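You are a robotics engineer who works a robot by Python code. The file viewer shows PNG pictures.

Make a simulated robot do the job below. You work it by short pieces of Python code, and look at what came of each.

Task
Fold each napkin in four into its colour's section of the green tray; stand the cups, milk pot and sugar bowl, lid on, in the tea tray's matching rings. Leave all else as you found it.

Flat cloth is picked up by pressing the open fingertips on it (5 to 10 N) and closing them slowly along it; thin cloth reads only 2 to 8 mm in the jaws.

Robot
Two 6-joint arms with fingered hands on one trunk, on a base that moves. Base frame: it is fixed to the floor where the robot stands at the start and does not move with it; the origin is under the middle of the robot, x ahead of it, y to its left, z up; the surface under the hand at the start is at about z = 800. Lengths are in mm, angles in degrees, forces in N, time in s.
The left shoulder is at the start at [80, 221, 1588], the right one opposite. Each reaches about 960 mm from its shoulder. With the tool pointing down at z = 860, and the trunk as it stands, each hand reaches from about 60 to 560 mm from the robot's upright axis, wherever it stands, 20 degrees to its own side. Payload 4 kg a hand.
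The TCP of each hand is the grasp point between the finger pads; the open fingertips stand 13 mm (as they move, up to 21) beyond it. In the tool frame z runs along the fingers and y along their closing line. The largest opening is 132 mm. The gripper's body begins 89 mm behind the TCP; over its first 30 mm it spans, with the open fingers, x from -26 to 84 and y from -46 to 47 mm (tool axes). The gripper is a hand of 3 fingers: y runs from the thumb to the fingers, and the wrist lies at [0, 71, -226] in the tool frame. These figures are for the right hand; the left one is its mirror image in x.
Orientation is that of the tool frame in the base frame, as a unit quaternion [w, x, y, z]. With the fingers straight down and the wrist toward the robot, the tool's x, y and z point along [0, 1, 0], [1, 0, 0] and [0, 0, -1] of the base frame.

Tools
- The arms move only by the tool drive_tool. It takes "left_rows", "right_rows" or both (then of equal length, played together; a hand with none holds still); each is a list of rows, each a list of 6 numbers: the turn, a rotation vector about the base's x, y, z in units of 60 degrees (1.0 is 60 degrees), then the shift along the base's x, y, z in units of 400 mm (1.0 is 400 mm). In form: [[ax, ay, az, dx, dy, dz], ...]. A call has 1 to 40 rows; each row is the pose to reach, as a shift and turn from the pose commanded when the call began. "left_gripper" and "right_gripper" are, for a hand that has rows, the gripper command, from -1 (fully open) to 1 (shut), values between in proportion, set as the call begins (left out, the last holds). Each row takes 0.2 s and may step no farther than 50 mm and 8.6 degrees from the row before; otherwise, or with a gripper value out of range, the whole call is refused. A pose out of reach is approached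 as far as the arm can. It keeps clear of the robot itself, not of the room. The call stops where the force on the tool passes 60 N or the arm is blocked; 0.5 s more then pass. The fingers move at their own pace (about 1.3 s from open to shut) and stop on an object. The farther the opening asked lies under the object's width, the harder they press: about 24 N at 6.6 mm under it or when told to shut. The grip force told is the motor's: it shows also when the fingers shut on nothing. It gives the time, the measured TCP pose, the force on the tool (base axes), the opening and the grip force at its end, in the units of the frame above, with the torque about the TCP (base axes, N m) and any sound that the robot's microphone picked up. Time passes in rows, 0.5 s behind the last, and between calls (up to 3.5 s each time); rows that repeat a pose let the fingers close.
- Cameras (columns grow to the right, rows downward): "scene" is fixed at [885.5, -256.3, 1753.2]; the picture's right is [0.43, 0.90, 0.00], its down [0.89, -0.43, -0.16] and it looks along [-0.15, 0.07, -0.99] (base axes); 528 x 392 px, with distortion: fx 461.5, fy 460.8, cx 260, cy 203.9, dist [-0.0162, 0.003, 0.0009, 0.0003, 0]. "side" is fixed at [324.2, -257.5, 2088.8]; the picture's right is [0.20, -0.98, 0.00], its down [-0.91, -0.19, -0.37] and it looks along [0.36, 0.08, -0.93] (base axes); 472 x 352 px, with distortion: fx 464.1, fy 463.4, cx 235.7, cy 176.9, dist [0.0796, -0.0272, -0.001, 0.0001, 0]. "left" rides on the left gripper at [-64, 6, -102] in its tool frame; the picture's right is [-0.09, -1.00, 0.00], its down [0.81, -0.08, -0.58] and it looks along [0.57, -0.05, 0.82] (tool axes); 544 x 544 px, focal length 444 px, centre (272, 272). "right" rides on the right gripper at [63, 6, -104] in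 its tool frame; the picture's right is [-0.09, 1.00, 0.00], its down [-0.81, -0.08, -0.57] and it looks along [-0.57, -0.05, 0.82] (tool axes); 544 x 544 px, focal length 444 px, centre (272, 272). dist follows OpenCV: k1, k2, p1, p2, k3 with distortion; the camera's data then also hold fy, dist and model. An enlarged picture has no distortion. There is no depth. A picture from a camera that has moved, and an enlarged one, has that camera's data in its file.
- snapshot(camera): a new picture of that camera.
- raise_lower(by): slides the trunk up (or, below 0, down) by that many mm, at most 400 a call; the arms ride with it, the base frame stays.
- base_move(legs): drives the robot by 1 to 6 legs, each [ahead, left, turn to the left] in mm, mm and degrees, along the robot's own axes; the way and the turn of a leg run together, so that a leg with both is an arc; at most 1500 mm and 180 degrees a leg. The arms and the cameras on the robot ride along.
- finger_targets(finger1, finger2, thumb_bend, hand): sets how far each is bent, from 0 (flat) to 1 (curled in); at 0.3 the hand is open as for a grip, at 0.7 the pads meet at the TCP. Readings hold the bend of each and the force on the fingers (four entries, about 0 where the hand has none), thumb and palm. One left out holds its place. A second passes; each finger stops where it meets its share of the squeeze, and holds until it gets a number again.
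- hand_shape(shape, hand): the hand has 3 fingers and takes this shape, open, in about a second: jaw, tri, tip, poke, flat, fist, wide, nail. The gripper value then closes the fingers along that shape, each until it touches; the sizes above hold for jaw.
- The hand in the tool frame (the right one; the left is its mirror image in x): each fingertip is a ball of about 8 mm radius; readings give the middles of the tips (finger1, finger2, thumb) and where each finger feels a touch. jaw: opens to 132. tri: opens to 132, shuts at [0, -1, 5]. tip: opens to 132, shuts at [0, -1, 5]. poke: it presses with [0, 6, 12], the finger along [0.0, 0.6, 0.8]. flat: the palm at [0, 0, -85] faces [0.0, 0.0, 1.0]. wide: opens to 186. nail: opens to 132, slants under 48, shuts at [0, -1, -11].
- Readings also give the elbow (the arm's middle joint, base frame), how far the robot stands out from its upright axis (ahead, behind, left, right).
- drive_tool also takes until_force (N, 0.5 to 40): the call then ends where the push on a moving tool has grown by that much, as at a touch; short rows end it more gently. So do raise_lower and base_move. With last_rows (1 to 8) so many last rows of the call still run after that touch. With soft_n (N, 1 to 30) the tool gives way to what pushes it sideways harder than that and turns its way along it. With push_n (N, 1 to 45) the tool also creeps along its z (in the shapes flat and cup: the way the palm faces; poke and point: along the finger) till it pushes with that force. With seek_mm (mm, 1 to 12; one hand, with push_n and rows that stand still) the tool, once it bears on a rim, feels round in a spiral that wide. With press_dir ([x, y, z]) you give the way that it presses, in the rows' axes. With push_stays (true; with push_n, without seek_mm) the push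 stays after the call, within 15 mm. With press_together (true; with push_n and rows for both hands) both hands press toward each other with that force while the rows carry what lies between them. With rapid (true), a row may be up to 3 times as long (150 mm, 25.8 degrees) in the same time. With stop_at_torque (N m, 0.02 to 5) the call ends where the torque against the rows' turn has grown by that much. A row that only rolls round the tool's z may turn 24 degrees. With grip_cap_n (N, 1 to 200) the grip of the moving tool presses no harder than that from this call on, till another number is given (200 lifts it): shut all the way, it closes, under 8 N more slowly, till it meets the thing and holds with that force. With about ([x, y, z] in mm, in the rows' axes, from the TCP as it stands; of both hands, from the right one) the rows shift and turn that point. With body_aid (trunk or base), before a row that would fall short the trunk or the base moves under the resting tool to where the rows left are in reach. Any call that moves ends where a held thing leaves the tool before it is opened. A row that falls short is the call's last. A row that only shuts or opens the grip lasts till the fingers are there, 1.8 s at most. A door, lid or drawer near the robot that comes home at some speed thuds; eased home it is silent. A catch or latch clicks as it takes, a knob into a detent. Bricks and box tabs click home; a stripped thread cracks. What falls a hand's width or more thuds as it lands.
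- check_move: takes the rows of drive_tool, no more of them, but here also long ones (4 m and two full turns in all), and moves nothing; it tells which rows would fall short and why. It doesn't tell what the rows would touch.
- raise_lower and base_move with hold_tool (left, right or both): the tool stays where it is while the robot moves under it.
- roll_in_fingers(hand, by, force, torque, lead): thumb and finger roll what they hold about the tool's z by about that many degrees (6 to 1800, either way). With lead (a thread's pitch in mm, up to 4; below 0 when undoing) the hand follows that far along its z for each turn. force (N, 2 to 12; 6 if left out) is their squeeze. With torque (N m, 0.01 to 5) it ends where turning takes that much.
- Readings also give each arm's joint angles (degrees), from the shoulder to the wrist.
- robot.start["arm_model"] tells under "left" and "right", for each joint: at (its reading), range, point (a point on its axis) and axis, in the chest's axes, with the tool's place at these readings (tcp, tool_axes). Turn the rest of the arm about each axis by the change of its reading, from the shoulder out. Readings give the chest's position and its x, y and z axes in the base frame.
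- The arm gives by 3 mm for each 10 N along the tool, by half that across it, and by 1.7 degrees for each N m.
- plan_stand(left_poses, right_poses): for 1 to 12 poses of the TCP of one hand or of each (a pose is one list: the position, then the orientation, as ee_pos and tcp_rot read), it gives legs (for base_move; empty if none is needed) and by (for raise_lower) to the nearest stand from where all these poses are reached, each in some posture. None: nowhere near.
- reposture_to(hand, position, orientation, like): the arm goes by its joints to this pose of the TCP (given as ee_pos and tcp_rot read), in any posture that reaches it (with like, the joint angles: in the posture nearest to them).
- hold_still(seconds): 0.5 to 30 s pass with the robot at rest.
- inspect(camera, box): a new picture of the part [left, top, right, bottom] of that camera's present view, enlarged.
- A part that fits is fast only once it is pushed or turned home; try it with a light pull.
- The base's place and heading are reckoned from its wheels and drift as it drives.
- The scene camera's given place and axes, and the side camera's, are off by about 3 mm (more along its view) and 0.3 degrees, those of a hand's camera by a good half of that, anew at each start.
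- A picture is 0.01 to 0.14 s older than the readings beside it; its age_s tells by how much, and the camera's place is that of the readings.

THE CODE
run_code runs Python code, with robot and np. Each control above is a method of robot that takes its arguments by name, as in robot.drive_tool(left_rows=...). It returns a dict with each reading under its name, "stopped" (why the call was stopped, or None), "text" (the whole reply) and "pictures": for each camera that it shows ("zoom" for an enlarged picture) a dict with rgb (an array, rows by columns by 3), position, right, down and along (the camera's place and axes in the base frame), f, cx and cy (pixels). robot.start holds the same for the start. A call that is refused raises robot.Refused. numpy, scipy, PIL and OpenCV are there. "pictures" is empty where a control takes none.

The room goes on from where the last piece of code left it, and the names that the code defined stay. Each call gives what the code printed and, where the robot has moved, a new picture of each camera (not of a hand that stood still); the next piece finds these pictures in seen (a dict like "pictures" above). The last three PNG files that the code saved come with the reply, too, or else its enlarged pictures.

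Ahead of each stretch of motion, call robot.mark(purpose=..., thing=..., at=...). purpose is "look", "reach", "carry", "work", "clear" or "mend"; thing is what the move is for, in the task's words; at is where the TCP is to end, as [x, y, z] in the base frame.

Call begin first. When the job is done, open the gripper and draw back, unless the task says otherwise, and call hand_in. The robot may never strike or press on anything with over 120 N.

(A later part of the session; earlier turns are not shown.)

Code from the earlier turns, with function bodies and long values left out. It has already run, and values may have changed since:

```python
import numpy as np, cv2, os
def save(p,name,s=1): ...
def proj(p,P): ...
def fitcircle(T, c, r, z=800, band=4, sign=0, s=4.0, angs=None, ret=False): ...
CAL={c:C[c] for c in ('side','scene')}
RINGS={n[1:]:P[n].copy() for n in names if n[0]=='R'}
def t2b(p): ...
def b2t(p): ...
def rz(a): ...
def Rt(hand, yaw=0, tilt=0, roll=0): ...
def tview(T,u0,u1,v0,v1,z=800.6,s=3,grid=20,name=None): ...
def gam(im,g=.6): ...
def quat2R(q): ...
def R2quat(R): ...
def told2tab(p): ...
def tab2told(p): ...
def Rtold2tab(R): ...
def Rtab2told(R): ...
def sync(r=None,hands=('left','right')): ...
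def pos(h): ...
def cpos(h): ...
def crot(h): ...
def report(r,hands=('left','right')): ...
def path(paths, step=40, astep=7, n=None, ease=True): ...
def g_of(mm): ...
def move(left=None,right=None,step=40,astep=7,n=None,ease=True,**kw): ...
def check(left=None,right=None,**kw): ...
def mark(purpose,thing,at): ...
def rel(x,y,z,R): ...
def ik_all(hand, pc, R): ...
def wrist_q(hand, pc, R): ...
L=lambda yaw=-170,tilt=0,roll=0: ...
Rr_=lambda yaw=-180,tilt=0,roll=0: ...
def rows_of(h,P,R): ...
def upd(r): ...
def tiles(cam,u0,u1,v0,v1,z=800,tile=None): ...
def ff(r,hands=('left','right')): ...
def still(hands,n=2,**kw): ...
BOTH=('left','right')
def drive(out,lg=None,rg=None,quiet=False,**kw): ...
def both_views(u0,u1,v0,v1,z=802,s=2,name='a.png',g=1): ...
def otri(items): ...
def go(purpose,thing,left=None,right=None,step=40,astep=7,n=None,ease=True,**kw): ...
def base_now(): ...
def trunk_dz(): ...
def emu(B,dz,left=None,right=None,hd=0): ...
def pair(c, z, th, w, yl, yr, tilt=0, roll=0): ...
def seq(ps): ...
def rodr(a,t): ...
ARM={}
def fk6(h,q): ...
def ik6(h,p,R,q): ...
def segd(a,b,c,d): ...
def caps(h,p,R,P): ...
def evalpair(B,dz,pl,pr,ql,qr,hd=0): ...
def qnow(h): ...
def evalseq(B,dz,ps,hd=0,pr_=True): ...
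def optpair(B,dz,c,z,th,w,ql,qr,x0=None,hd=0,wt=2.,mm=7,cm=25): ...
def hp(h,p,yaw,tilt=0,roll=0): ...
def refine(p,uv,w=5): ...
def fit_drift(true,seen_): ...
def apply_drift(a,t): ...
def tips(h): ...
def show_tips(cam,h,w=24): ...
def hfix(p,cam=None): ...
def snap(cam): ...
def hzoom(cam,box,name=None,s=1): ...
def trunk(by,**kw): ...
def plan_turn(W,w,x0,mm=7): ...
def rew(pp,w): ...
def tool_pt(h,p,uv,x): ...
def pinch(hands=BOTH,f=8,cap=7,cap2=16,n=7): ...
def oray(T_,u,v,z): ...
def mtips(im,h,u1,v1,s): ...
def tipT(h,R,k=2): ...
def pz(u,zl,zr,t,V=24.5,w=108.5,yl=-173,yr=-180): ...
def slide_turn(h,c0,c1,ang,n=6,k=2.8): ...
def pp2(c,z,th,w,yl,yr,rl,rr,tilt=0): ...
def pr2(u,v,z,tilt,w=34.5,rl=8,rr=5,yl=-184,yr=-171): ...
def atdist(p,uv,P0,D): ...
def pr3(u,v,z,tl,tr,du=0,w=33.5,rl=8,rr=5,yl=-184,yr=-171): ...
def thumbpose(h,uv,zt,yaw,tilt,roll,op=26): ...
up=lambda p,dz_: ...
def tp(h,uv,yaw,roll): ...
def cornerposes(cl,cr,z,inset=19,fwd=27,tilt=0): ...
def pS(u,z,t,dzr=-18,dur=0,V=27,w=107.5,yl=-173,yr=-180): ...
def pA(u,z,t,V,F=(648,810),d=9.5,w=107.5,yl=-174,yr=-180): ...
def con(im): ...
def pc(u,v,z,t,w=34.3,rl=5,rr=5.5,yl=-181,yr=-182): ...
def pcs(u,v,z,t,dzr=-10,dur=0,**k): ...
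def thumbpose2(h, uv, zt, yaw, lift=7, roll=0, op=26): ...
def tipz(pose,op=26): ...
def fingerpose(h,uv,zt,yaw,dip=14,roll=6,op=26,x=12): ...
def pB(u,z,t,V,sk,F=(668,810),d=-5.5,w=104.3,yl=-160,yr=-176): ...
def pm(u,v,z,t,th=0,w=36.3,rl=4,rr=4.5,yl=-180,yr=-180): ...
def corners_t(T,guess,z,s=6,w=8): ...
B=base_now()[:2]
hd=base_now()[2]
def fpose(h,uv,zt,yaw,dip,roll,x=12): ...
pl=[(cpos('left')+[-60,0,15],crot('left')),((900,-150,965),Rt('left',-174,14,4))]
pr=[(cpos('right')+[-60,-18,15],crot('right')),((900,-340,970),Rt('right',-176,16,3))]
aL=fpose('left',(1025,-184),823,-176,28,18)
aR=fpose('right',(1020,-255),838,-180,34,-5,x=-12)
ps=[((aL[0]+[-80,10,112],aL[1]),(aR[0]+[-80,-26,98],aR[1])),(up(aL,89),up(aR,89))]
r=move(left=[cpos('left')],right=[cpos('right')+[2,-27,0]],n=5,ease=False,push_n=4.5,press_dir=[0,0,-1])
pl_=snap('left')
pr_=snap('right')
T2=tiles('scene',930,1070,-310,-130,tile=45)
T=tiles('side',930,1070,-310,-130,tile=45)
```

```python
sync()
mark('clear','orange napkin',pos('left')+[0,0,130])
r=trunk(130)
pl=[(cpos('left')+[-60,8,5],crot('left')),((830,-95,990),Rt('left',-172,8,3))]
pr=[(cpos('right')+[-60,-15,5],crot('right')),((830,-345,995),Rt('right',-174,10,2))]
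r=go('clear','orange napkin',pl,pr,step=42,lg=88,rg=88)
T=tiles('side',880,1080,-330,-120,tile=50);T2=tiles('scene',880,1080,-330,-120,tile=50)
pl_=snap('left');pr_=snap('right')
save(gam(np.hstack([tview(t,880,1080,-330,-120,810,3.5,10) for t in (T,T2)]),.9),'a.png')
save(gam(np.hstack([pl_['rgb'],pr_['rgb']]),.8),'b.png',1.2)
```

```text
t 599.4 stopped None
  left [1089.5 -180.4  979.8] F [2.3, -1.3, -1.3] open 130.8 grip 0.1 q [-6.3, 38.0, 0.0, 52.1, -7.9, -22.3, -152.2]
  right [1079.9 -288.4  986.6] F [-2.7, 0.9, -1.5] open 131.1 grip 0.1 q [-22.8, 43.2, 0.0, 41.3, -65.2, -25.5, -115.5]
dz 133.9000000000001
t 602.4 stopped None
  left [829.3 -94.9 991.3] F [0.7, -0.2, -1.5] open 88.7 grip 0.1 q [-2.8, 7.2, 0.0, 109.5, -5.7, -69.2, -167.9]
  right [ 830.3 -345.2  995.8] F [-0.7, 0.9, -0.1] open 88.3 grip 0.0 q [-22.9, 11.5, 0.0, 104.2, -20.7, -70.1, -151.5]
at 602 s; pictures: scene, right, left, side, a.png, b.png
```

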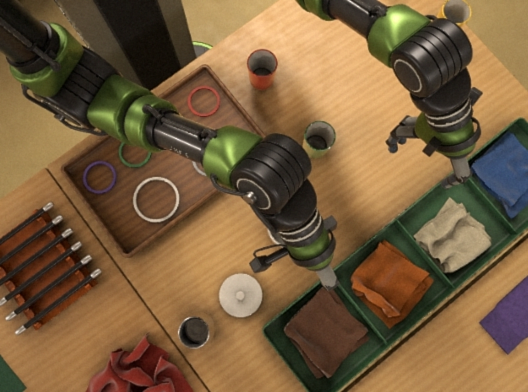

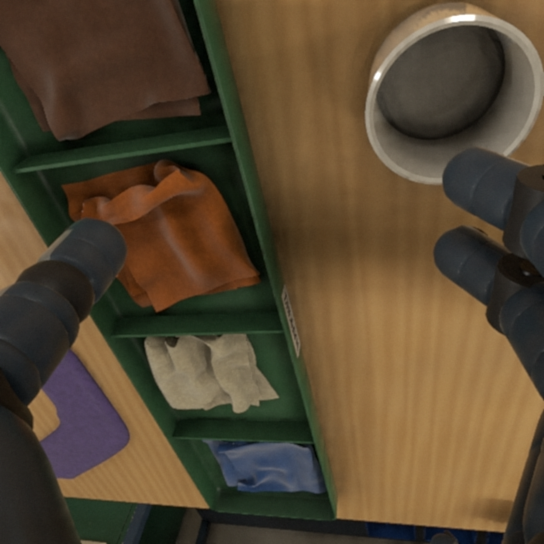

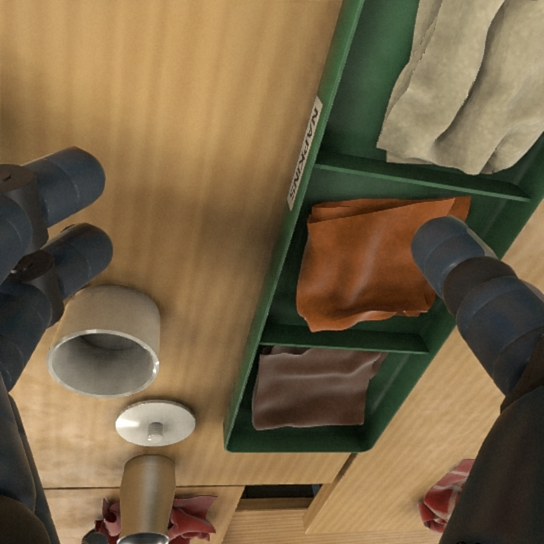

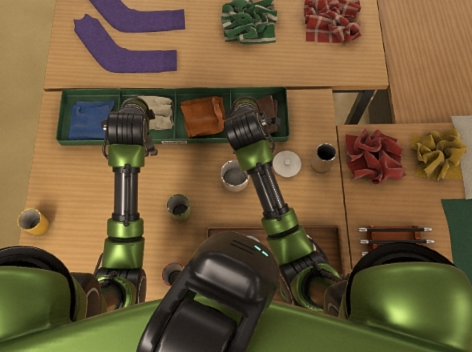

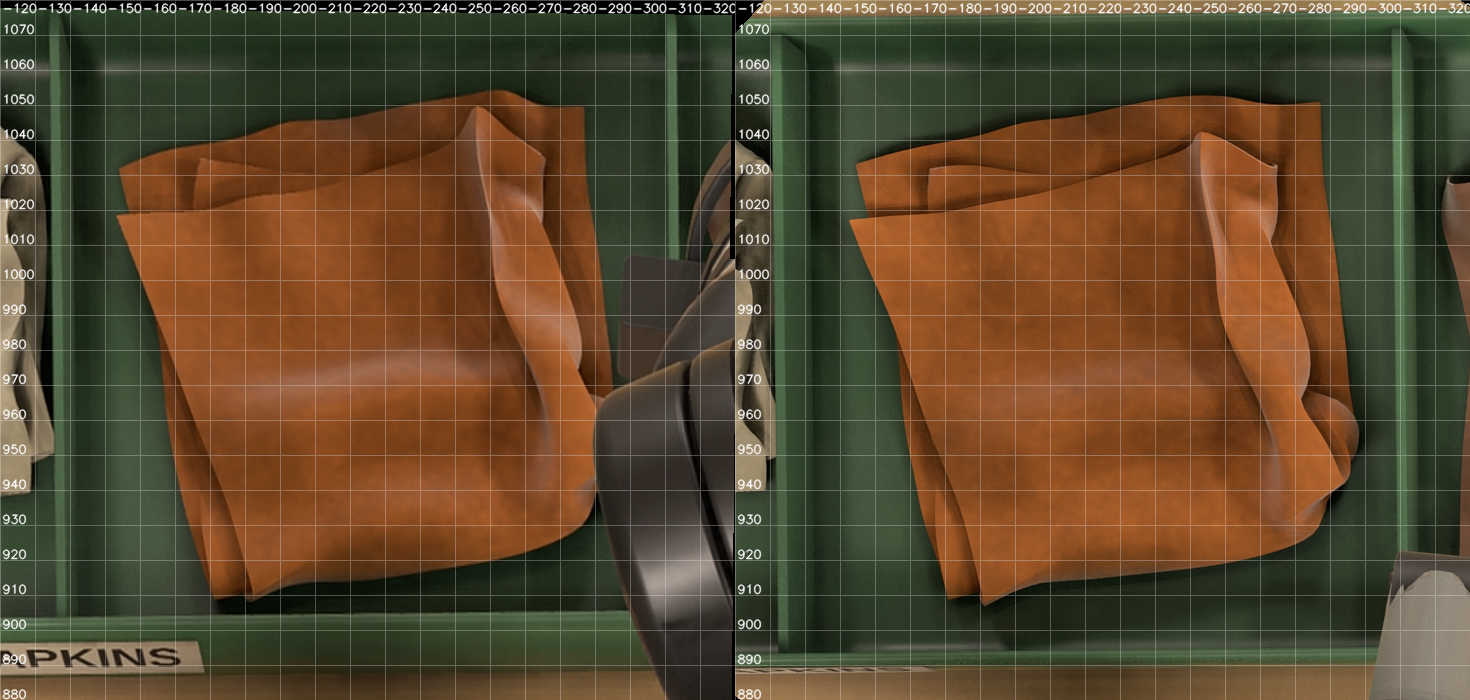

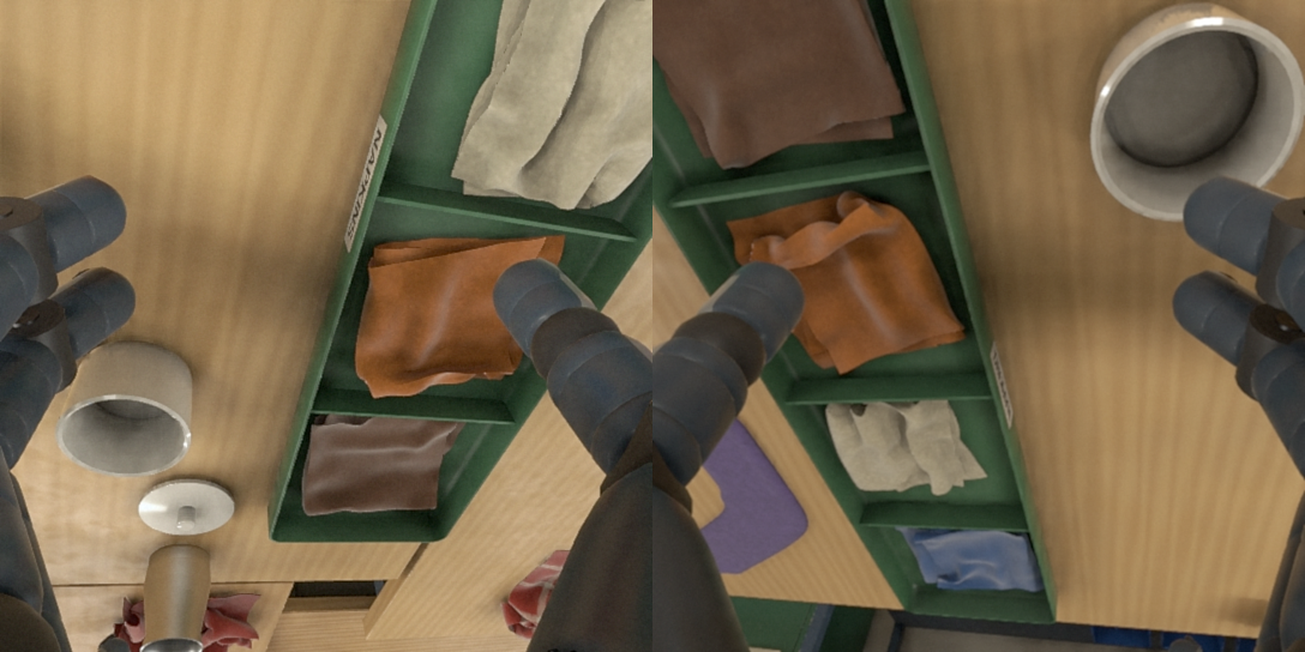

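```python
print({k:b2t([*v[:2],814]).round(1) for k,v in RINGS.items()},RINGS)
```

```text
{'green': array([ 446.9, -474.5,  814. ]), 'grey': array([ 556.5, -359.1,  814. ]), 'purple': array([ 447.2, -564.5,  814. ]), 'red': array([ 446.3, -294.5,  814. ]), 'white': array([ 557., -499.,  814.]), 'yellow': array([ 446.6, -384.5,  814. ])} {'green': array([ 537.11, -369.29,  814.35]), 'grey': array([ 619.79, -233.37,  814.35]), 'purple': array([ 556.4 , -457.24,  814.35]), 'red': array([ 498.45, -193.55,  814.35]), 'white': array([ 649.9 , -370.06,  814.35]), 'yellow': array([ 517.75, -281.39,  814.35])}
at 602 s; pictures: none, as the robot has not moved
```

```python
OBJ=dict(red=(476.7,-161.4),green=(668.7,-166.4),yellow=(633,231),purple=(439.5,217),pot=(817.6,-583.6),bowl=(769,-323.2),lid=(817.3,-480))
RG={k:b2t([*v[:2],814])[:2] for k,v in RINGS.items()}
def ev1(h,B,dz,p,R,hd=0,q0=None):
    o=np.array([B[0]+1,B[1],1584.4-dz]);Rz=rz(-hd)
    pc_=Rz@(np.array(p,float)-o);q,e,P=ik6(h,pc_,Rz@R,q0 if q0 is not None else [-25,0,110,-20,-65,-150]);m=ARM[h]
    mg=min((q-m['lo']).min(),(m['hi']-q).min()) if e<1 else -e
    return q,mg,P,o
def show(h,B,dz,name,uv,z,yaw,tilt=0,roll=0):
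    q,mg,P,o=ev1(h,B,dz,[*uv,z],Rt(h,yaw,tilt,roll))
    print(f'{h:5s} {name:12s} z{z} yaw{yaw}',q.round(0),'m',round(mg),'elbow',(P[2]+[0,0,o[2]]).round(0),'wrist',(P[4]+[0,0,o[2]]).round(0))
for Bx,dz in (((242,-295),134),((110,-330),134)):
    print(Bx,dz)
    for z in (850,950):
        show('right',Bx,dz,'red',OBJ['red'],z,-170);show('right',Bx,dz,'red ring',RG['red'],z,-170)
        show('right',Bx,dz,'green',OBJ['green'],z,-170);show('right',Bx,dz,'green ring',RG['green'],z,-165)
        show('left',Bx,dz,'yellow',OBJ['yellow'],z,-125);show('left',Bx,dz,'yellow ring',RG['yellow'],z,-180)
        show('left',Bx,dz,'purple',OBJ['purple'],z,-110);show('left',Bx,dz,'purple ring',RG['purple'],z,-180)
        show('right',Bx,dz,'pot',OBJ['pot'],z,-155);show('right',Bx,dz,'grey',RG['grey'],z,-175);show('right',Bx,dz,'white',RG['white'],z,-160)
```

```text
(242, -295) 134
right red          z850 yaw-170 [-76.  -1.  97. -40. -93. -97.] m 22 elbow [  84. -189. 1075.] wrist [ 164.  146. 1076.]
right red ring     z850 yaw-170 [-76. -22. 116. -40. -91. -96.] m 24 elbow [  51. -321. 1089.] wrist [ 134.   13. 1076.]
right green        z850 yaw-170 [ -52.   12.   82.  -36.  -76. -114.] m 39 elbow [ 145. -131. 1091.] wrist [ 356.  141. 1076.]
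right green ring   z850 yaw-165 [ -45.  -47.  128.  -38.  -64. -108.] m 19 elbow [-101. -394. 1167.] wrist [ 136. -161. 1076.]
left  yellow       z850 yaw-125 [  42.   -2.   99.  -10.  -58. -165.] m 7 elbow [  94.  238. 1074.] wrist [ 349.  468. 1076.]
left  yellow ring  z850 yaw-180 [ -80.  -10.  106.  -39.  -88. -102.] m 27 elbow [  71.  249. 1075.] wrist [ 133.  -89. 1076.]
left  purple       z850 yaw-110 [  67.  -21.  116.   -3.  -54. -176.] m -4 elbow [  37.  130. 1087.] wrist [ 172.  446. 1076.]
left  purple ring  z850 yaw-180 [-83.  18.  73. -40. -87. -96.] m 24 elbow [  94.   71. 1106.] wrist [ 133. -269. 1076.]
right pot          z850 yaw-155 [   5.    8.   86.  -15.  -57. -156.] m 16 elbow [ 168. -228. 1086.] wrist [ 510. -259. 1076.]
right grey         z850 yaw-175 [ -44.  -23.  117.  -31.  -68. -126.] m 30 elbow [  -4. -297. 1091.] wrist [ 243.  -58. 1076.]
right white        z850 yaw-160 [ -13.  -32.  122.  -24.  -58. -140.] m 25 elbow [ -86. -257. 1112.] wrist [ 248. -180. 1076.]
right red          z950 yaw-170 [ -76.    1.  112.  -41. -105. -108.] m 10 elbow [  87. -175. 1077.] wrist [ 164.  146. 1176.]
right red ring     z950 yaw-170 [ -76.  -20.  132.  -41. -104. -107.] m 11 elbow [  54. -310. 1086.] wrist [ 134.   13. 1176.]
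right green        z950 yaw-170 [ -52.   13.   97.  -34.  -89. -124.] m 26 elbow [ 151. -123. 1094.] wrist [ 356.  141. 1176.]
right green ring   z950 yaw-165 [ -44.  -50.  145.  -35.  -76. -118.] m 2 elbow [-111. -402. 1179.] wrist [ 136. -161. 1176.]
left  yellow       z950 yaw-125 [  42.    0.  113.   -9.  -74. -168.] m 4 elbow [ 105.  248. 1076.] wrist [ 349.  468. 1176.]
left  yellow ring  z950 yaw-180 [ -80.   -8.  121.  -40. -102. -113.] m 13 elbow [  74.  234. 1074.] wrist [ 133.  -89. 1176.]
left  purple       z950 yaw-110 [  67.  -19.  131.   -2.  -72. -177.] m -5 elbow [  41.  141. 1084.] wrist [ 172.  446. 1176.]
left  purple ring  z950 yaw-180 [ -83.   19.   89.  -40.  -99. -106.] m 16 elbow [  95.   66. 1108.] wrist [ 134. -269. 1176.]
right pot          z950 yaw-155 [   5.   10.  101.  -13.  -73. -161.] m 11 elbow [ 179. -229. 1089.] wrist [ 510. -259. 1176.]
right grey         z950 yaw-175 [ -44.  -21.  132.  -29.  -83. -135.] m 15 elbow [   4. -289. 1088.] wrist [ 243.  -58. 1176.]
right white        z950 yaw-160 [ -13.  -31.  138.  -21.  -73. -147.] m 9 elbow [ -82. -256. 1110.] wrist [ 248. -180. 1176.]
(110, -330) 134
right red          z850 yaw-170 [ -61.   12.   82.  -38.  -81. -107.] m 34 elbow [ 131. -121. 1092.] wrist [ 296.  181. 1076.]
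right red ring     z850 yaw-170 [ -55.   -8.  105.  -36.  -79. -114.] m 36 elbow [  67. -233. 1074.] wrist [ 266.   48. 1076.]
right green        z850 yaw-170 [ -44.   33.   49.  -36.  -62. -114.] m 47 elbow [ 247.  -55. 1158.] wrist [ 488.  176. 1076.]
right green ring   z850 yaw-165 [ -26.  -26.  119.  -28.  -63. -133.] m 28 elbow [ -41. -277. 1097.] wrist [ 268. -126. 1076.]
left  yellow       z850 yaw-125 [  35.   18.   74.  -16.  -54. -155.] m 17 elbow [ 200.  308. 1105.] wrist [ 481.  503. 1076.]
left  yellow ring  z850 yaw-180 [ -56.   -7.  104.  -33.  -74. -122.] m 41 elbow [  71.  230. 1074.] wrist [ 265.  -54. 1076.]
left  purple       z850 yaw-110 [  49.   -6.  102.  -16.  -60. -155.] m 17 elbow [  77.  223. 1074.] wrist [ 304.  481. 1076.]
left  purple ring  z850 yaw-180 [ -67.   18.   73.  -37.  -77. -108.] m 38 elbow [ 134.   82. 1106.] wrist [ 266. -234. 1076.]
right pot          z850 yaw-155 [   0.   32.   51.  -21.  -48. -146.] m 26 elbow [ 307. -221. 1154.] wrist [ 642. -224. 1076.]
right grey         z850 yaw-175 [ -33.   -4.  100.  -26.  -66. -137.] m 35 elbow [  88. -212. 1074.] wrist [ 375.  -23. 1076.]
right white        z850 yaw-160 [ -14.  -11.  107.  -23.  -64. -142.] m 30 elbow [  45. -227. 1075.] wrist [ 380. -145. 1076.]
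right red          z950 yaw-170 [ -61.   13.   97.  -37.  -94. -117.] m 21 elbow [ 135. -112. 1095.] wrist [ 296.  181. 1176.]
right red ring     z950 yaw-170 [ -55.   -6.  119.  -35.  -93. -124.] m 22 elbow [  76. -221. 1074.] wrist [ 266.   48. 1176.]
right green        z950 yaw-170 [ -44.   31.   69.  -32.  -76. -125.] m 39 elbow [ 240.  -62. 1151.] wrist [ 488.  176. 1176.]
right green ring   z950 yaw-165 [ -26.  -25.  135.  -25.  -79. -141.] m 12 elbow [ -33. -273. 1094.] wrist [ 268. -126. 1176.]
left  yellow       z950 yaw-125 [  35.   19.   89.  -14.  -70. -159.] m 13 elbow [ 204.  311. 1108.] wrist [ 481.  503. 1176.]
left  yellow ring  z950 yaw-180 [ -56.   -5.  118.  -32.  -89. -131.] m 26 elbow [  80.  217. 1074.] wrist [ 265.  -54. 1176.]
left  purple       z950 yaw-110 [  49.   -3.  117.  -14.  -76. -160.] m 12 elbow [  87.  234. 1074.] wrist [ 304.  481. 1176.]
left  purple ring  z950 yaw-180 [ -67.   19.   89.  -36.  -90. -118.] m 25 elbow [ 136.   77. 1108.] wrist [ 265. -234. 1176.]
right pot          z950 yaw-155 [   0.   31.   70.  -17.  -65. -153.] m 19 elbow [ 299. -221. 1148.] wrist [ 642. -224. 1176.]
right grey         z950 yaw-175 [ -33.   -1.  115.  -24.  -81. -145.] m 27 elbow [ 100. -204. 1075.] wrist [ 375.  -23. 1176.]
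right white        z950 yaw-160 [ -14.   -8.  122.  -21.  -79. -149.] m 23 elbow [  60. -223. 1074.] wrist [ 380. -145. 1176.]
at 602 s; pictures: none, as the robot has not moved
```

```python
sync()
Bn=np.array(base_now()[:2])
for Bx in ((120,-290),(120,-350),(80,-290),(120,-400)):
    d=Bn-np.array(Bx)
    T_=lambda u,v,z:np.array([u+d[0],v+d[1],z])
    pl=[(T_(560,-100,960),L(-175)),(T_(470,-400,950),L(-180)),(T_(*RG['purple'],945),L(-180)),(T_(*RG['purple'],855),L(-180))]
    pr=[(T_(640,-650,1000),Rr_(-155)),(T_(540,-850,1000),Rr_(-125)),(T_(540,-850,1000),Rr_(-125)),(T_(540,-850,1000),Rr_(-125))]
    print(Bx);_=check(left=pl,right=pr,step=45)
```

```text
(120, -290)
26 rows: left hand would fall short: row 25, 26 (row 25: the arm would meet the other arm; short by 24.0 mm and 0.0 degrees; the last pose is in reach with the trunk moved by -300.0 mm; with body_aid the robot looks for a place from which the rows are in reach)
right hand would fall short: row 12, 13, 14, 15, 16 (row 12: joint 6 at its end (1 is at the shoulder); short by 25.0 mm and 2.0 degrees; another posture of the arm reaches the last pose; with body_aid the robot looks for a place from which the rows are in reach)
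left fingertips at the last pose, as now bent (base frame): [[628.0, -431.0, 849.0], [634.0, -455.0, 848.0], [732.0, -420.0, 850.0]]
right fingertips at the last pose, as now bent (base frame): [[788.0, -664.0, 995.0], [804.0, -646.0, 995.0], [874.0, -725.0, 995.0]]
(120, -350)
24 rows: left hand would fall short: row 3, 4, 5, 6, 7, 8, 9, 10 (row 3: joint 6 at its end (1 is at the shoulder); short by 8.0 mm and 1.0 degrees; the last pose is in reach with the trunk moved by 100.0 mm; with body_aid the robot looks for a place from which the rows are in reach)
left fingertips at the last pose, as now bent (base frame): [[615.0, -373.0, 849.0], [620.0, -396.0, 848.0], [719.0, -362.0, 850.0]]
right fingertips at the last pose, as now bent (base frame): [[775.0, -605.0, 995.0], [791.0, -587.0, 995.0], [861.0, -667.0, 995.0]]
(80, -290)
26 rows: every row is in reach
left fingertips at the last pose, as now bent (base frame): [[667.0, -422.0, 849.0], [673.0, -446.0, 848.0], [771.0, -411.0, 850.0]]
right fingertips at the last pose, as now bent (base frame): [[827.0, -655.0, 995.0], [843.0, -637.0, 995.0], [913.0, -716.0, 995.0]]
(120, -400)
23 rows: left hand would fall short: row 2, 3, 4, 5, 6, 7, 8, 9, 10 (row 2: joint 6 at its end (1 is at the shoulder); short by 7.0 mm and 1.0 degrees; the last pose is in reach with the trunk moved by 100.0 mm; with body_aid the robot looks for a place from which the rows are in reach)
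left fingertips at the last pose, as now bent (base frame): [[604.0, -324.0, 849.0], [609.0, -348.0, 848.0], [708.0, -313.0, 850.0]]
right fingertips at the last pose, as now bent (base frame): [[764.0, -556.0, 995.0], [780.0, -539.0, 995.0], [850.0, -618.0, 995.0]]
at 602 s; pictures: scene, side
```

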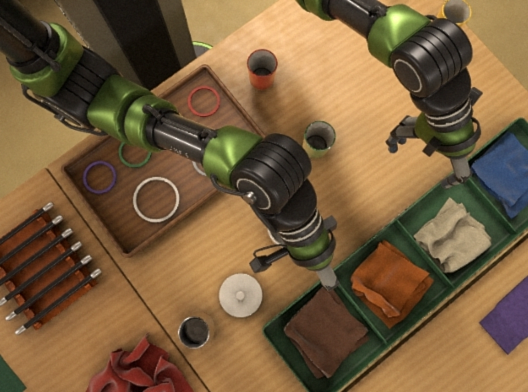

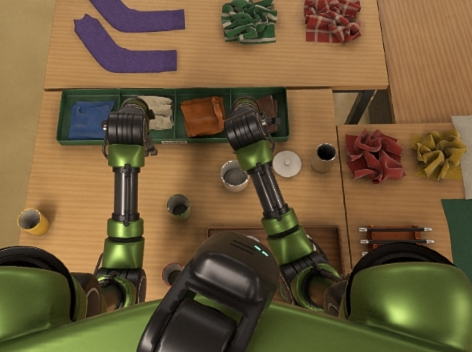

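```python
mark('reach','yellow cup',pos('left')+[-140,6,0])
r=robot.base_move(legs=[[-140,7,0]]);upd(r);sync();report(r);print(base_now())
B=base_now()[:2];hd=base_now()[2]
pl_=snap('left');pr_=snap('right')
save(gam(np.hstack([pl_['rgb'],pr_['rgb']]),.8),'b.png',1.2)
def rimfit(T,uv,r,z,band=4,angs=None):
    c=t2b([*uv,z]);o=fitcircle(T,c,r,z=z,band=band,angs=angs);return np.r_[b2t([o[0],o[1],z])[:2],o[2:]].round(2)
for k in('red','green','yellow','purple'):
    u,v=OBJ[k]
    for cam in('scene','side'):
        try:
            T=tiles(cam,u-45,u+45,v-45,v+45,z=873.5,tile=60);print(k,cam,rimfit(T,(u,v),30.7,873.5,band=2.5))
        except Exception as e: print(k,cam,'-',e)
```

```text
t 604.6 stopped None
  left [691.2 -87.9 990.3] F [0.3, 0.3, -0.7] open 88.7 grip 0.1 q [-2.8, 7.2, 0.0, 109.4, -5.7, -69.1, -167.9]
  right [ 692.3 -338.3  995.2] F [-0.3, 0.3, -0.2] open 88.3 grip 0.1 q [-22.9, 11.5, 0.0, 104.1, -20.7, -70.1, -151.5]
(np.float64(98.29139633147844), np.float64(-288.47209220591776), np.float64(-0.2453898780829249))
red scene [ 475.35 -160.67   29.6     0.34]
red side [ 478.06 -162.21   28.04    0.09]
green scene [ 667.76 -165.13   30.95    0.11]
green side [ 668.68 -165.95   30.98    0.09]
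yellow scene [632.82 230.22  29.11   0.6 ]
yellow side [633.45 229.48  29.4    0.3 ]
purple scene [439.5 217.   25.2   0. ]
purple side [441.29 216.54  30.99   0.03]
at 605 s; pictures: scene, right, left, side, b.png
```

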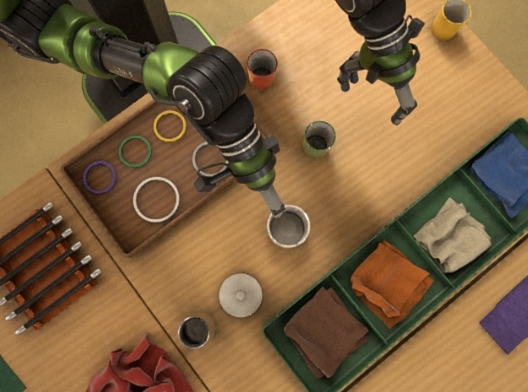

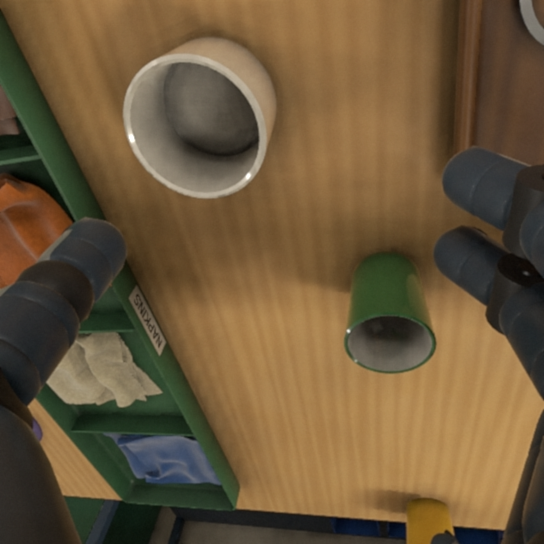

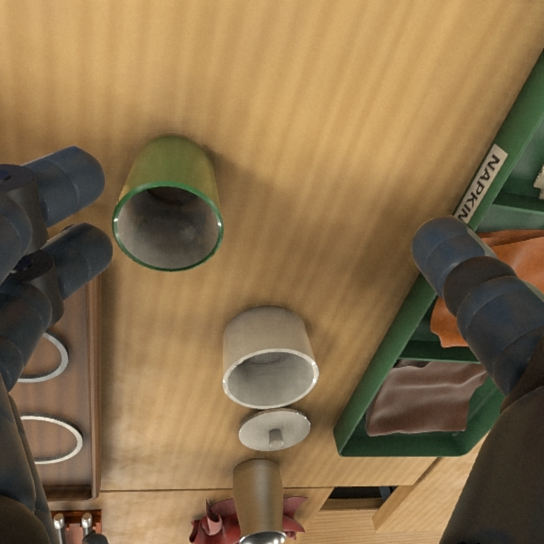

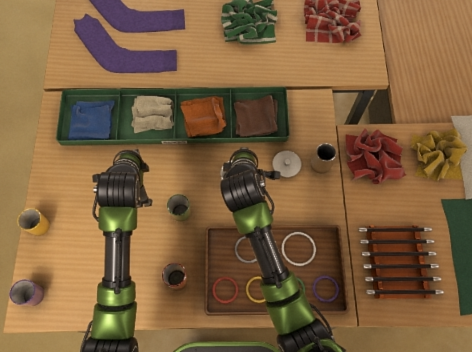

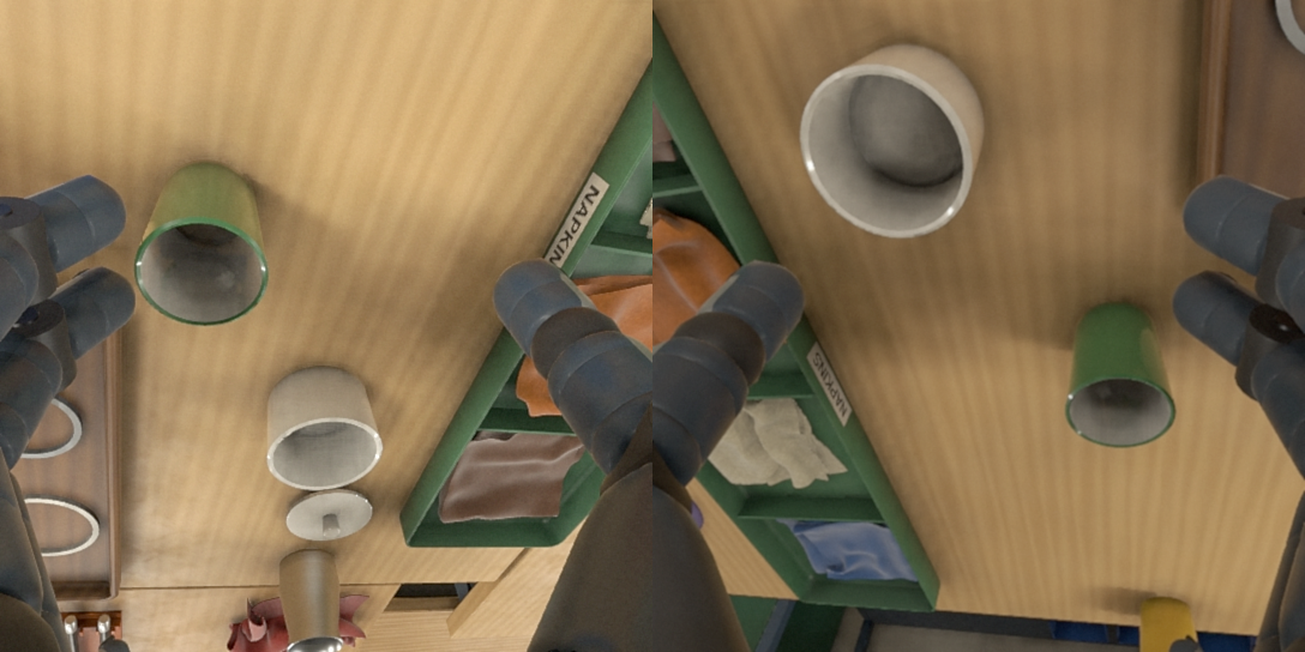

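```python
def hz_at(cam,uv,z,rad):
    p=snap(cam);P=np.array([t2b([uv[0]+rad*np.cos(a),uv[1]+rad*np.sin(a),z]) for a in np.linspace(0,6.28,12)]);q=proj(p,P)
    lo=q.min(0);hi=q.max(0);c=(lo+hi)/2;w=min(271,(hi-lo).max()/2+5);c=np.clip(c,w,543-w)
    return hzoom(cam,[c[0]-w,c[1]-w,c[0]+w,c[1]+w])
def drawc(im,uv,r,u1,v1,s,col=(255,255,0)):
    cv2.circle(im,(int((v1-uv[1])*s*8),int((u1-uv[0])*s*8)),int(r*s*8),col,1,cv2.LINE_AA,3);return im
ims=[]
for k,r_,z_ in(('green',30.9,873.5),('bowl',42,856)):
    u,v=OBJ[k];row=[]
    for cam in('scene','side','left','right'):
        T=tiles(cam,u-55,u+55,v-55,v+55,z=z_,tile=70) if cam in CAL else [hz_at(cam,(u,v),z_,r_+14)]
        o=rimfit(T,(u,v),r_,z_,band=4);print(k,cam,o)
        row.append(drawc(tview(T,u-55,u+55,v-55,v+55,z_,3.4,10),o[:2],o[2],u+55,v+55,3.4))
    ims.append(np.hstack(row))
save(np.vstack(ims),'a.png')
```

```text
green scene [ 667.73 -165.17   30.93    0.1 ]
green side [ 669.85 -164.73   29.5     0.3 ]
green left [ 668.56 -168.49   29.4     0.27]
green right [ 668.93 -163.37   29.52    0.34]
bowl scene [ 769.03 -323.13   42.      0.09]
bowl side [ 767.95 -324.77   43.46    0.61]
bowl left [ 769.06 -322.05   41.79    0.1 ]
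bowl right [ 768.7  -324.19   41.97    0.09]
at 605 s; pictures: a.png
```

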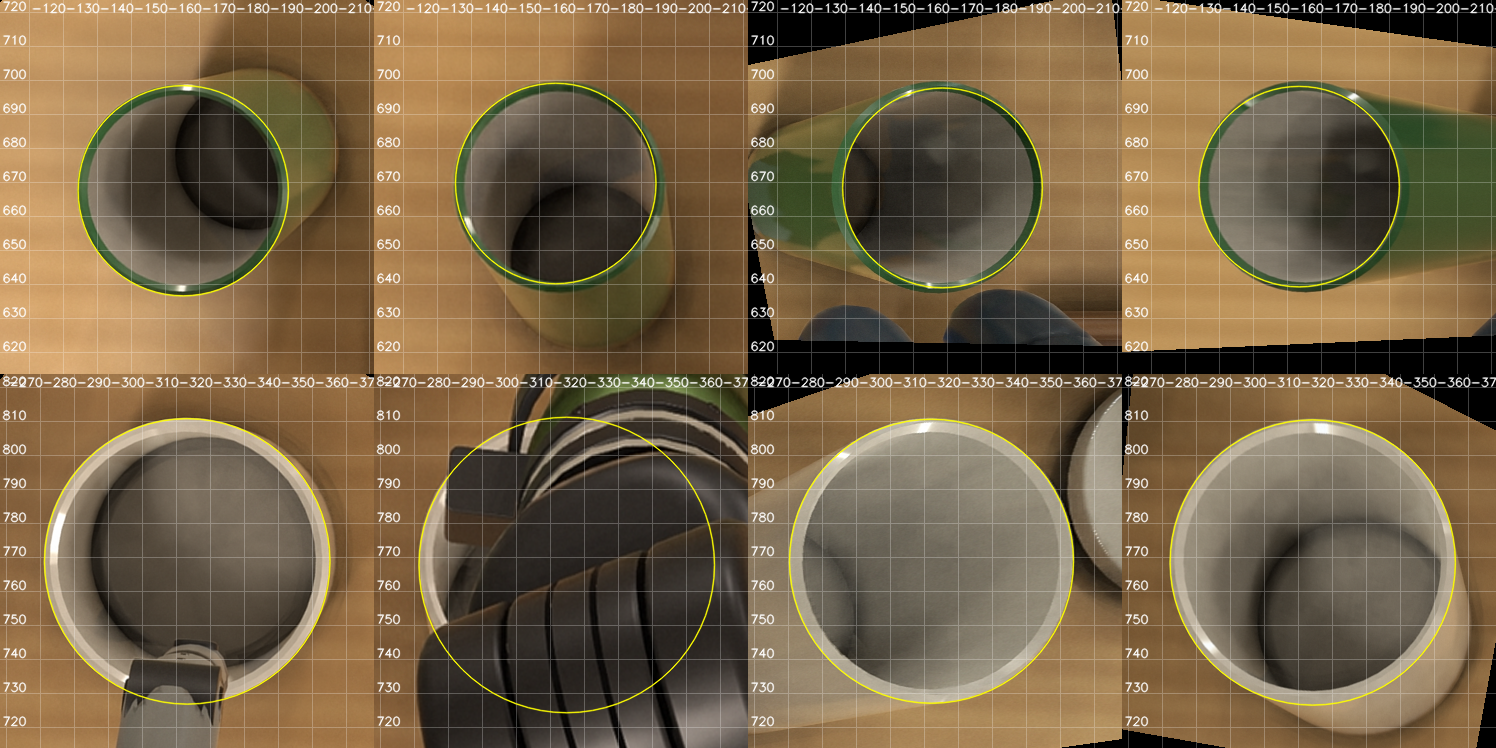

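```python
OBJ.update(green=(668.5,-165.9),yellow=(633.3,230.3),purple=(441,216.7))
def gpose(h,uv,z,R,off=1.0):
    # TCP for a round thing at uv, gripped by the tips (5 mm beyond the TCP); the thing sits off mm toward the fingers
    o=R@np.array([0,off,4.5]);return (np.array([uv[0]-o[0],uv[1]-o[1],z],float),R)
RL_place=Rt('left',-180,0,4);RR_place=Rt('right',-175,0,4)
gl=gpose('left',OBJ['yellow'],858,rz(50)@RL_place);gr=gpose('right',OBJ['green'],858,RR_place)
pl=[((665,90,975),rz(28)@Rt('left',-180,3,4)),up(gl,72),up(gl,48)]
pr=[((680,-240,975),Rt('right',-175,4,3)),up(gr,72),up(gr,48)]
P=[((np.array(x[0],float),x[1]),(np.array(y[0],float),y[1])) for x,y in zip(pl,pr)]
evalseq(B,134,P+[(gl,gr)],hd=hd)
r=go('reach','yellow cup and green cup',pl,pr,step=42)
def look_rim(h,uv,r_,z_,band=3,s=4):
    T=[hz_at(h,uv,z_,r_+14)];u,v=uv;o=rimfit(T,uv,r_,z_,band=band);print(h,o)
    return mtips(drawc(tview(T,u-65,u+65,v-65,v+65,z_,s,10),uv,r_,u+65,v+65,s,(0,255,255)),h,u+65,v+65,s)
save(np.hstack([look_rim('left',OBJ['yellow'],30.9,873.5),look_rim('right',OBJ['green'],30.9,873.5)]),'a.png',1.3)
```

```text
0 [  18.   10.  105.   -4.  -72. -169.] 3 [ -32.   20.   91.  -23.  -73. -143.] 29 clear 187
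1 [  33.   15.   91.   -9.  -67. -160.] 12 [ -38.   26.   75.  -25.  -69. -133.] 39 clear 213
2 [  33.   15.   87.   -9.  -63. -160.] 12 [ -38.   25.   71.  -26.  -66. -131.] 41 clear 212
3 [  33.   14.   80.  -10.  -55. -158.] 14 [ -38.   26.   62.  -28.  -58. -127.] 45 clear 212
t 607.9 stopped None
  left [632.8 231.7 906.3] F [0.8, -0.3, -0.9] open 88.7 grip 0.1 q [32.9, 13.5, 0.0, 88.7, -9.0, -63.1, -160.1]
  right [ 668.2 -165.5  906.9] F [0.0, 0.2, 0.0] open 88.3 grip 0.2 q [-38.8, 24.2, 0.0, 73.3, -26.3, -66.5, -131.2]
left [632.99 230.95  28.25   0.08]
right [ 667.78 -165.37   31.2     0.09]
at 608 s; pictures: scene, right, left, side, a.png
```

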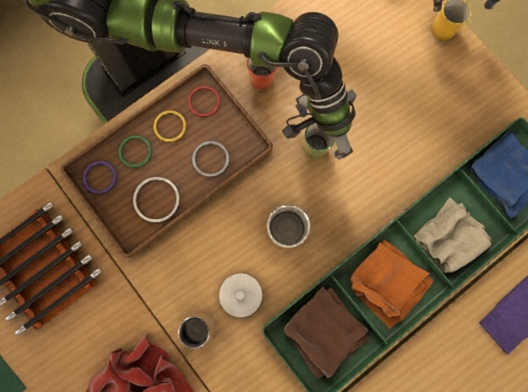

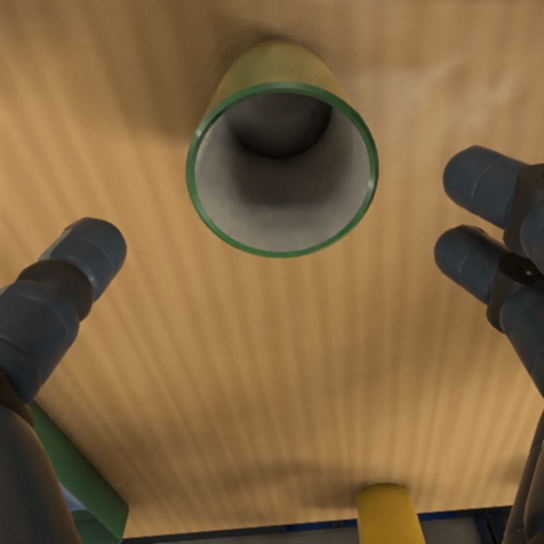

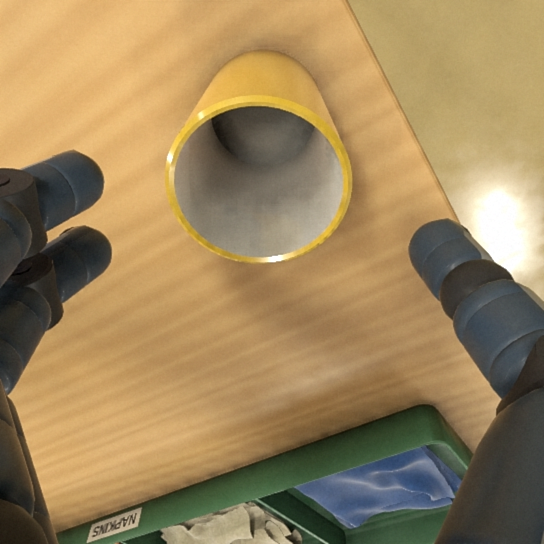

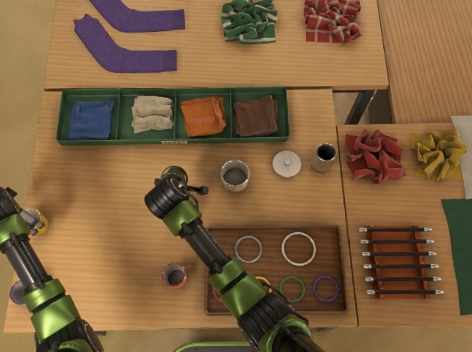

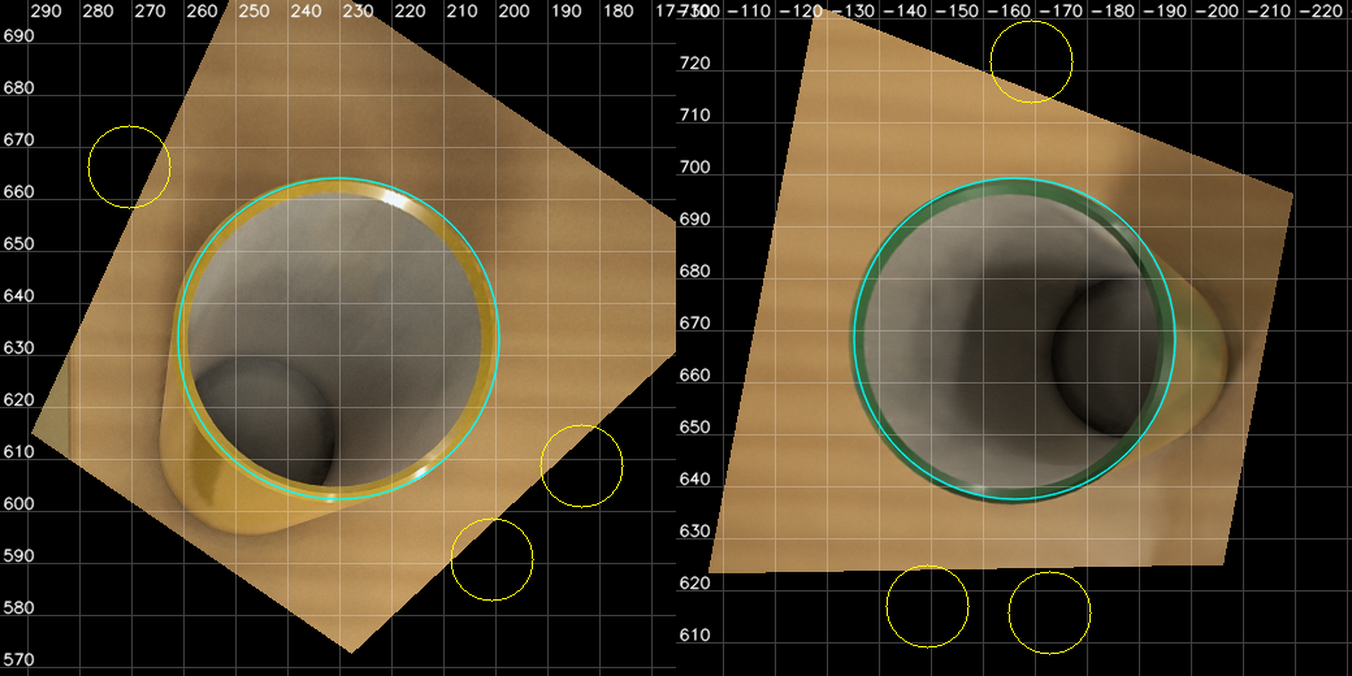

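```python
gl=gpose('left',(633.1,230.7),858,gl[1]);gr=gpose('right',(668.0,-165.5),858,gr[1])
r=go('reach','yellow cup and green cup',[gl],[gr],step=20,quiet=True)
r=still(BOTH,3,lg=40,rg=40,grip_cap_n=12);ff(r)
def inhand(h,r_=30.9,dzr=15.5,band=3):
    p=pos(h);c=p+crot(h)@np.array([0,1,4.5]);z=p[2]+dzr
    T=[snap(h)];o=rimfit(T,c[:2],r_,z,band=band);print(h,'rim',o,'rel',(o[:2]-p[:2]).round(1))
    u,v=c[:2];return drawc(tview(T,u-55,u+55,v-55,v+55,z,4,10),o[:2],o[2],u+55,v+55,4)
save(np.hstack([inhand('left'),inhand('right')]),'a.png',1.3)
```

```text
t 610.8 stopped None
  left [633.  232.1 857.9] F [1.2, -0.6, -0.5] open 51.8 grip 11.8 q [32.9, 13.3, 0.0, 80.9, -9.7, -55.2, -158.6]
  right [ 667.7 -165.2  858.6] F [-0.6, 0.8, 0.9] open 51.8 grip 12.2 q [-38.8, 24.6, 0.0, 64.5, -28.2, -59.2, -126.9]
   left fingers [6.0, 5.0, 0.0, 0.1, 11.0, 0.1] tips [[-12.1, 33.5, 4.8], [11.2, 34.1, 5.6], [0.1, -35.0, 4.2]] tq [0.12, 0.15, 0.02]
   right fingers [6.3, 5.1, 0.0, 0.0, 11.1, 0.0] tips [[11.5, 34.1, 4.2], [-12.4, 32.8, 4.4], [0.1, -35.3, 4.2]] tq [-0.11, -0.02, -0.03]
left rim [633.96 231.15  31.32   0.23] rel [ 0.9 -0.9]
right rim [ 668.72 -164.08   29.64    0.36] rel [1.  1.1]
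at 611 s; pictures: scene, right, left, side, a.png
```

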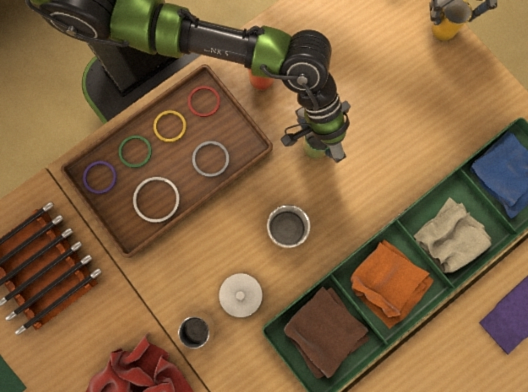

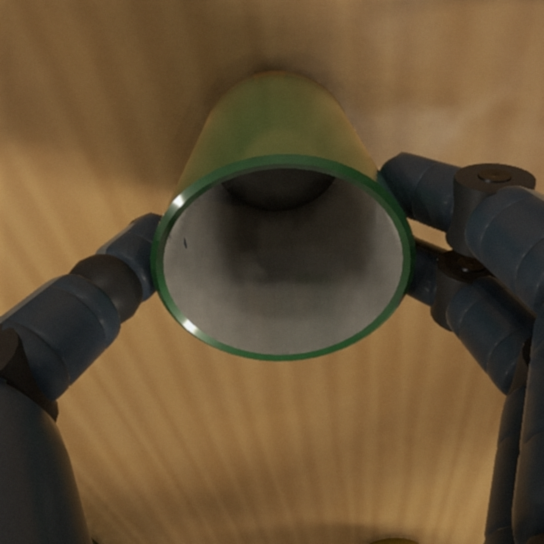

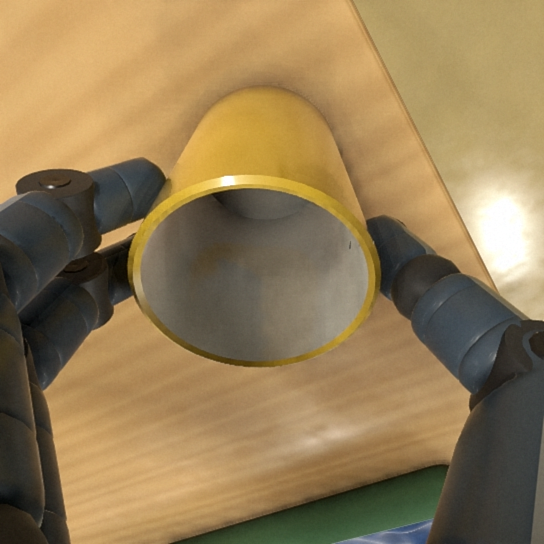

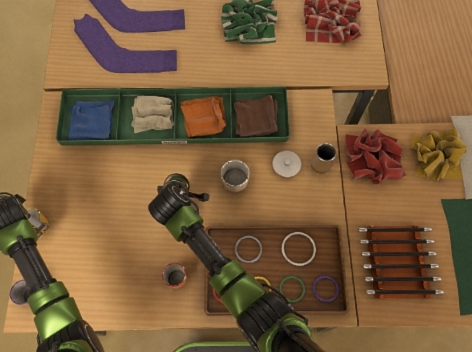

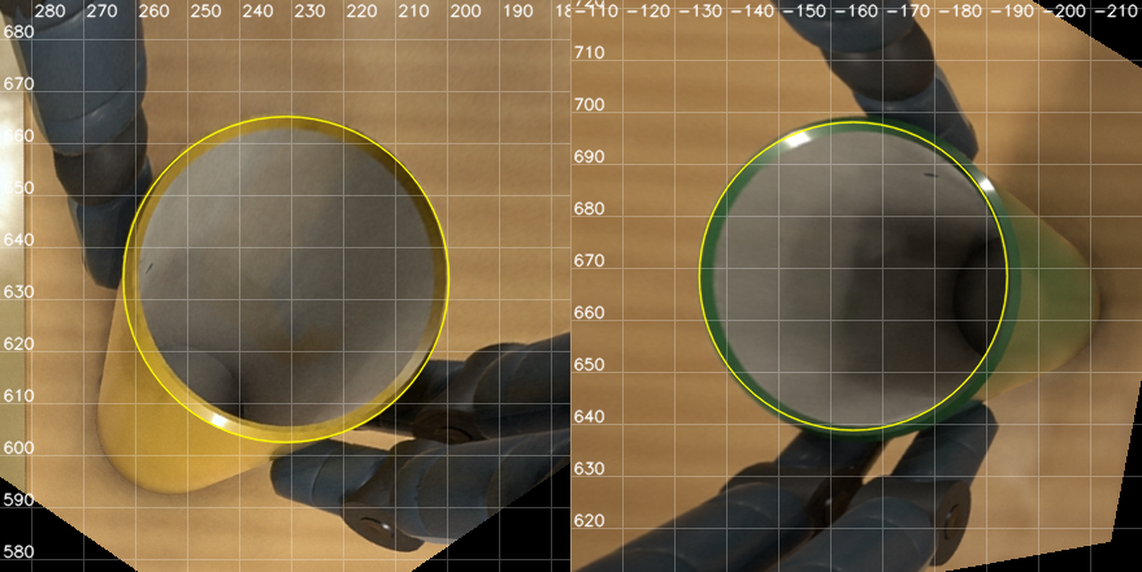

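```python
off={'left':np.array([633.6,231.0])-pos('left')[:2],'right':np.array([668.2,-165.3])-pos('right')[:2]}
Rl0=crot('left');Rr0=crot('right')
def at(h,uv,z,dyaw,R0_,o): return (np.r_[np.array(uv)-(rz(dyaw)@np.r_[o,0])[:2],z],rz(dyaw)@R0_)
AL=lambda uv,z,dy:at('left',uv,z,dy,Rl0,off['left']);AR=lambda uv,z,dy=0:at('right',uv,z,dy,Rr0,off['right'])
ps=[(AL((633.6,231),885,0),AR((668.2,-165.3),882)),(AL((622,150),948,-8),AR((645,-225),920)),(AL((570,-120),962,-35),AR((545,-400),930)),
    (AL((475,-335),935,-49),AR((455,-472),912)),(AL(RG['yellow'],902,-50),AR(RG['green'],898)),(AL(RG['yellow'],884,-50),AR(RG['green'],884))]
evalseq(B,134,ps,hd=hd)
r=go('carry','yellow cup and green cup',*seq(ps),step=40);ff(r)
def ringview(h,k,r_in,r_out,s=5,cam=None,m=50):
    u,v=RG[k];T=[hz_at(h,(u,v),814,r_out+16)] if cam is None else tiles(cam,u-m,u+m,v-m,v+m,z=814,tile=60)
    im=tview(T,u-m,u+m,v-m,v+m,814.35,s,10);drawc(im,(u,v),r_in,u+m,v+m,s,(0,255,255));drawc(im,(u,v),r_out,u+m,v+m,s,(0,255,255));return im
save(gam(np.hstack([ringview('left','yellow',28.7,33.5),ringview('right','green',28.7,33.5)]),.8),'a.png',1.4)
```

```text
0 [  33.   14.   84.  -10.  -59. -159.] 13 [ -39.   25.   67.  -27.  -62. -129.] 43 clear 211
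1 [  26.    8.  103.   -8.  -72. -162.] 10 [ -35.   17.   87.  -23.  -71. -138.] 34 clear 216
2 [ -10.   -6.  121.  -13.  -77. -155.] 17 [ -18.   -9.  118.  -12.  -72. -155.] 17 clear 166
3 [ -48.   -5.  115.  -27.  -81. -132.] 32 [  -8.  -26.  129.   -5.  -64. -166.] 6 clear 41
4 [ -56.   -3.  108.  -31.  -79. -123.] 36 [  -7.  -28.  128.   -5.  -61. -166.] 6 clear -8
5 [ -56.   -3.  105.  -31.  -77. -122.] 38 [  -7.  -28.  125.   -5.  -58. -165.] 7 clear -8
t 616.5 stopped None
  left [ 446.5 -382.8  884.5] F [0.5, 0.0, -2.4] open 51.8 grip 12.1 q [-56.7, -3.3, 0.0, 105.2, -31.4, -76.5, -121.2]
  right [ 445.9 -474.3  884.8] F [0.5, 0.3, -1.1] open 51.8 grip 12.2 q [-7.3, -28.7, 0.0, 125.7, -5.7, -57.3, -165.2]
   left fingers [6.1, 5.6, 0.1, 0.1, 11.1, 0.0] tips [[-12.1, 33.5, 4.8], [11.2, 34.1, 5.6], [0.1, -35.0, 4.2]] tq [0.03, 0.04, 0.0]
   right fingers [6.2, 5.2, 0.0, 0.0, 11.2, 0.0] tips [[11.5, 34.1, 4.2], [-12.4, 32.8, 4.4], [0.1, -35.3, 4.2]] tq [-0.04, 0.09, -0.01]
at 617 s; pictures: scene, right, left, side, a.png
```

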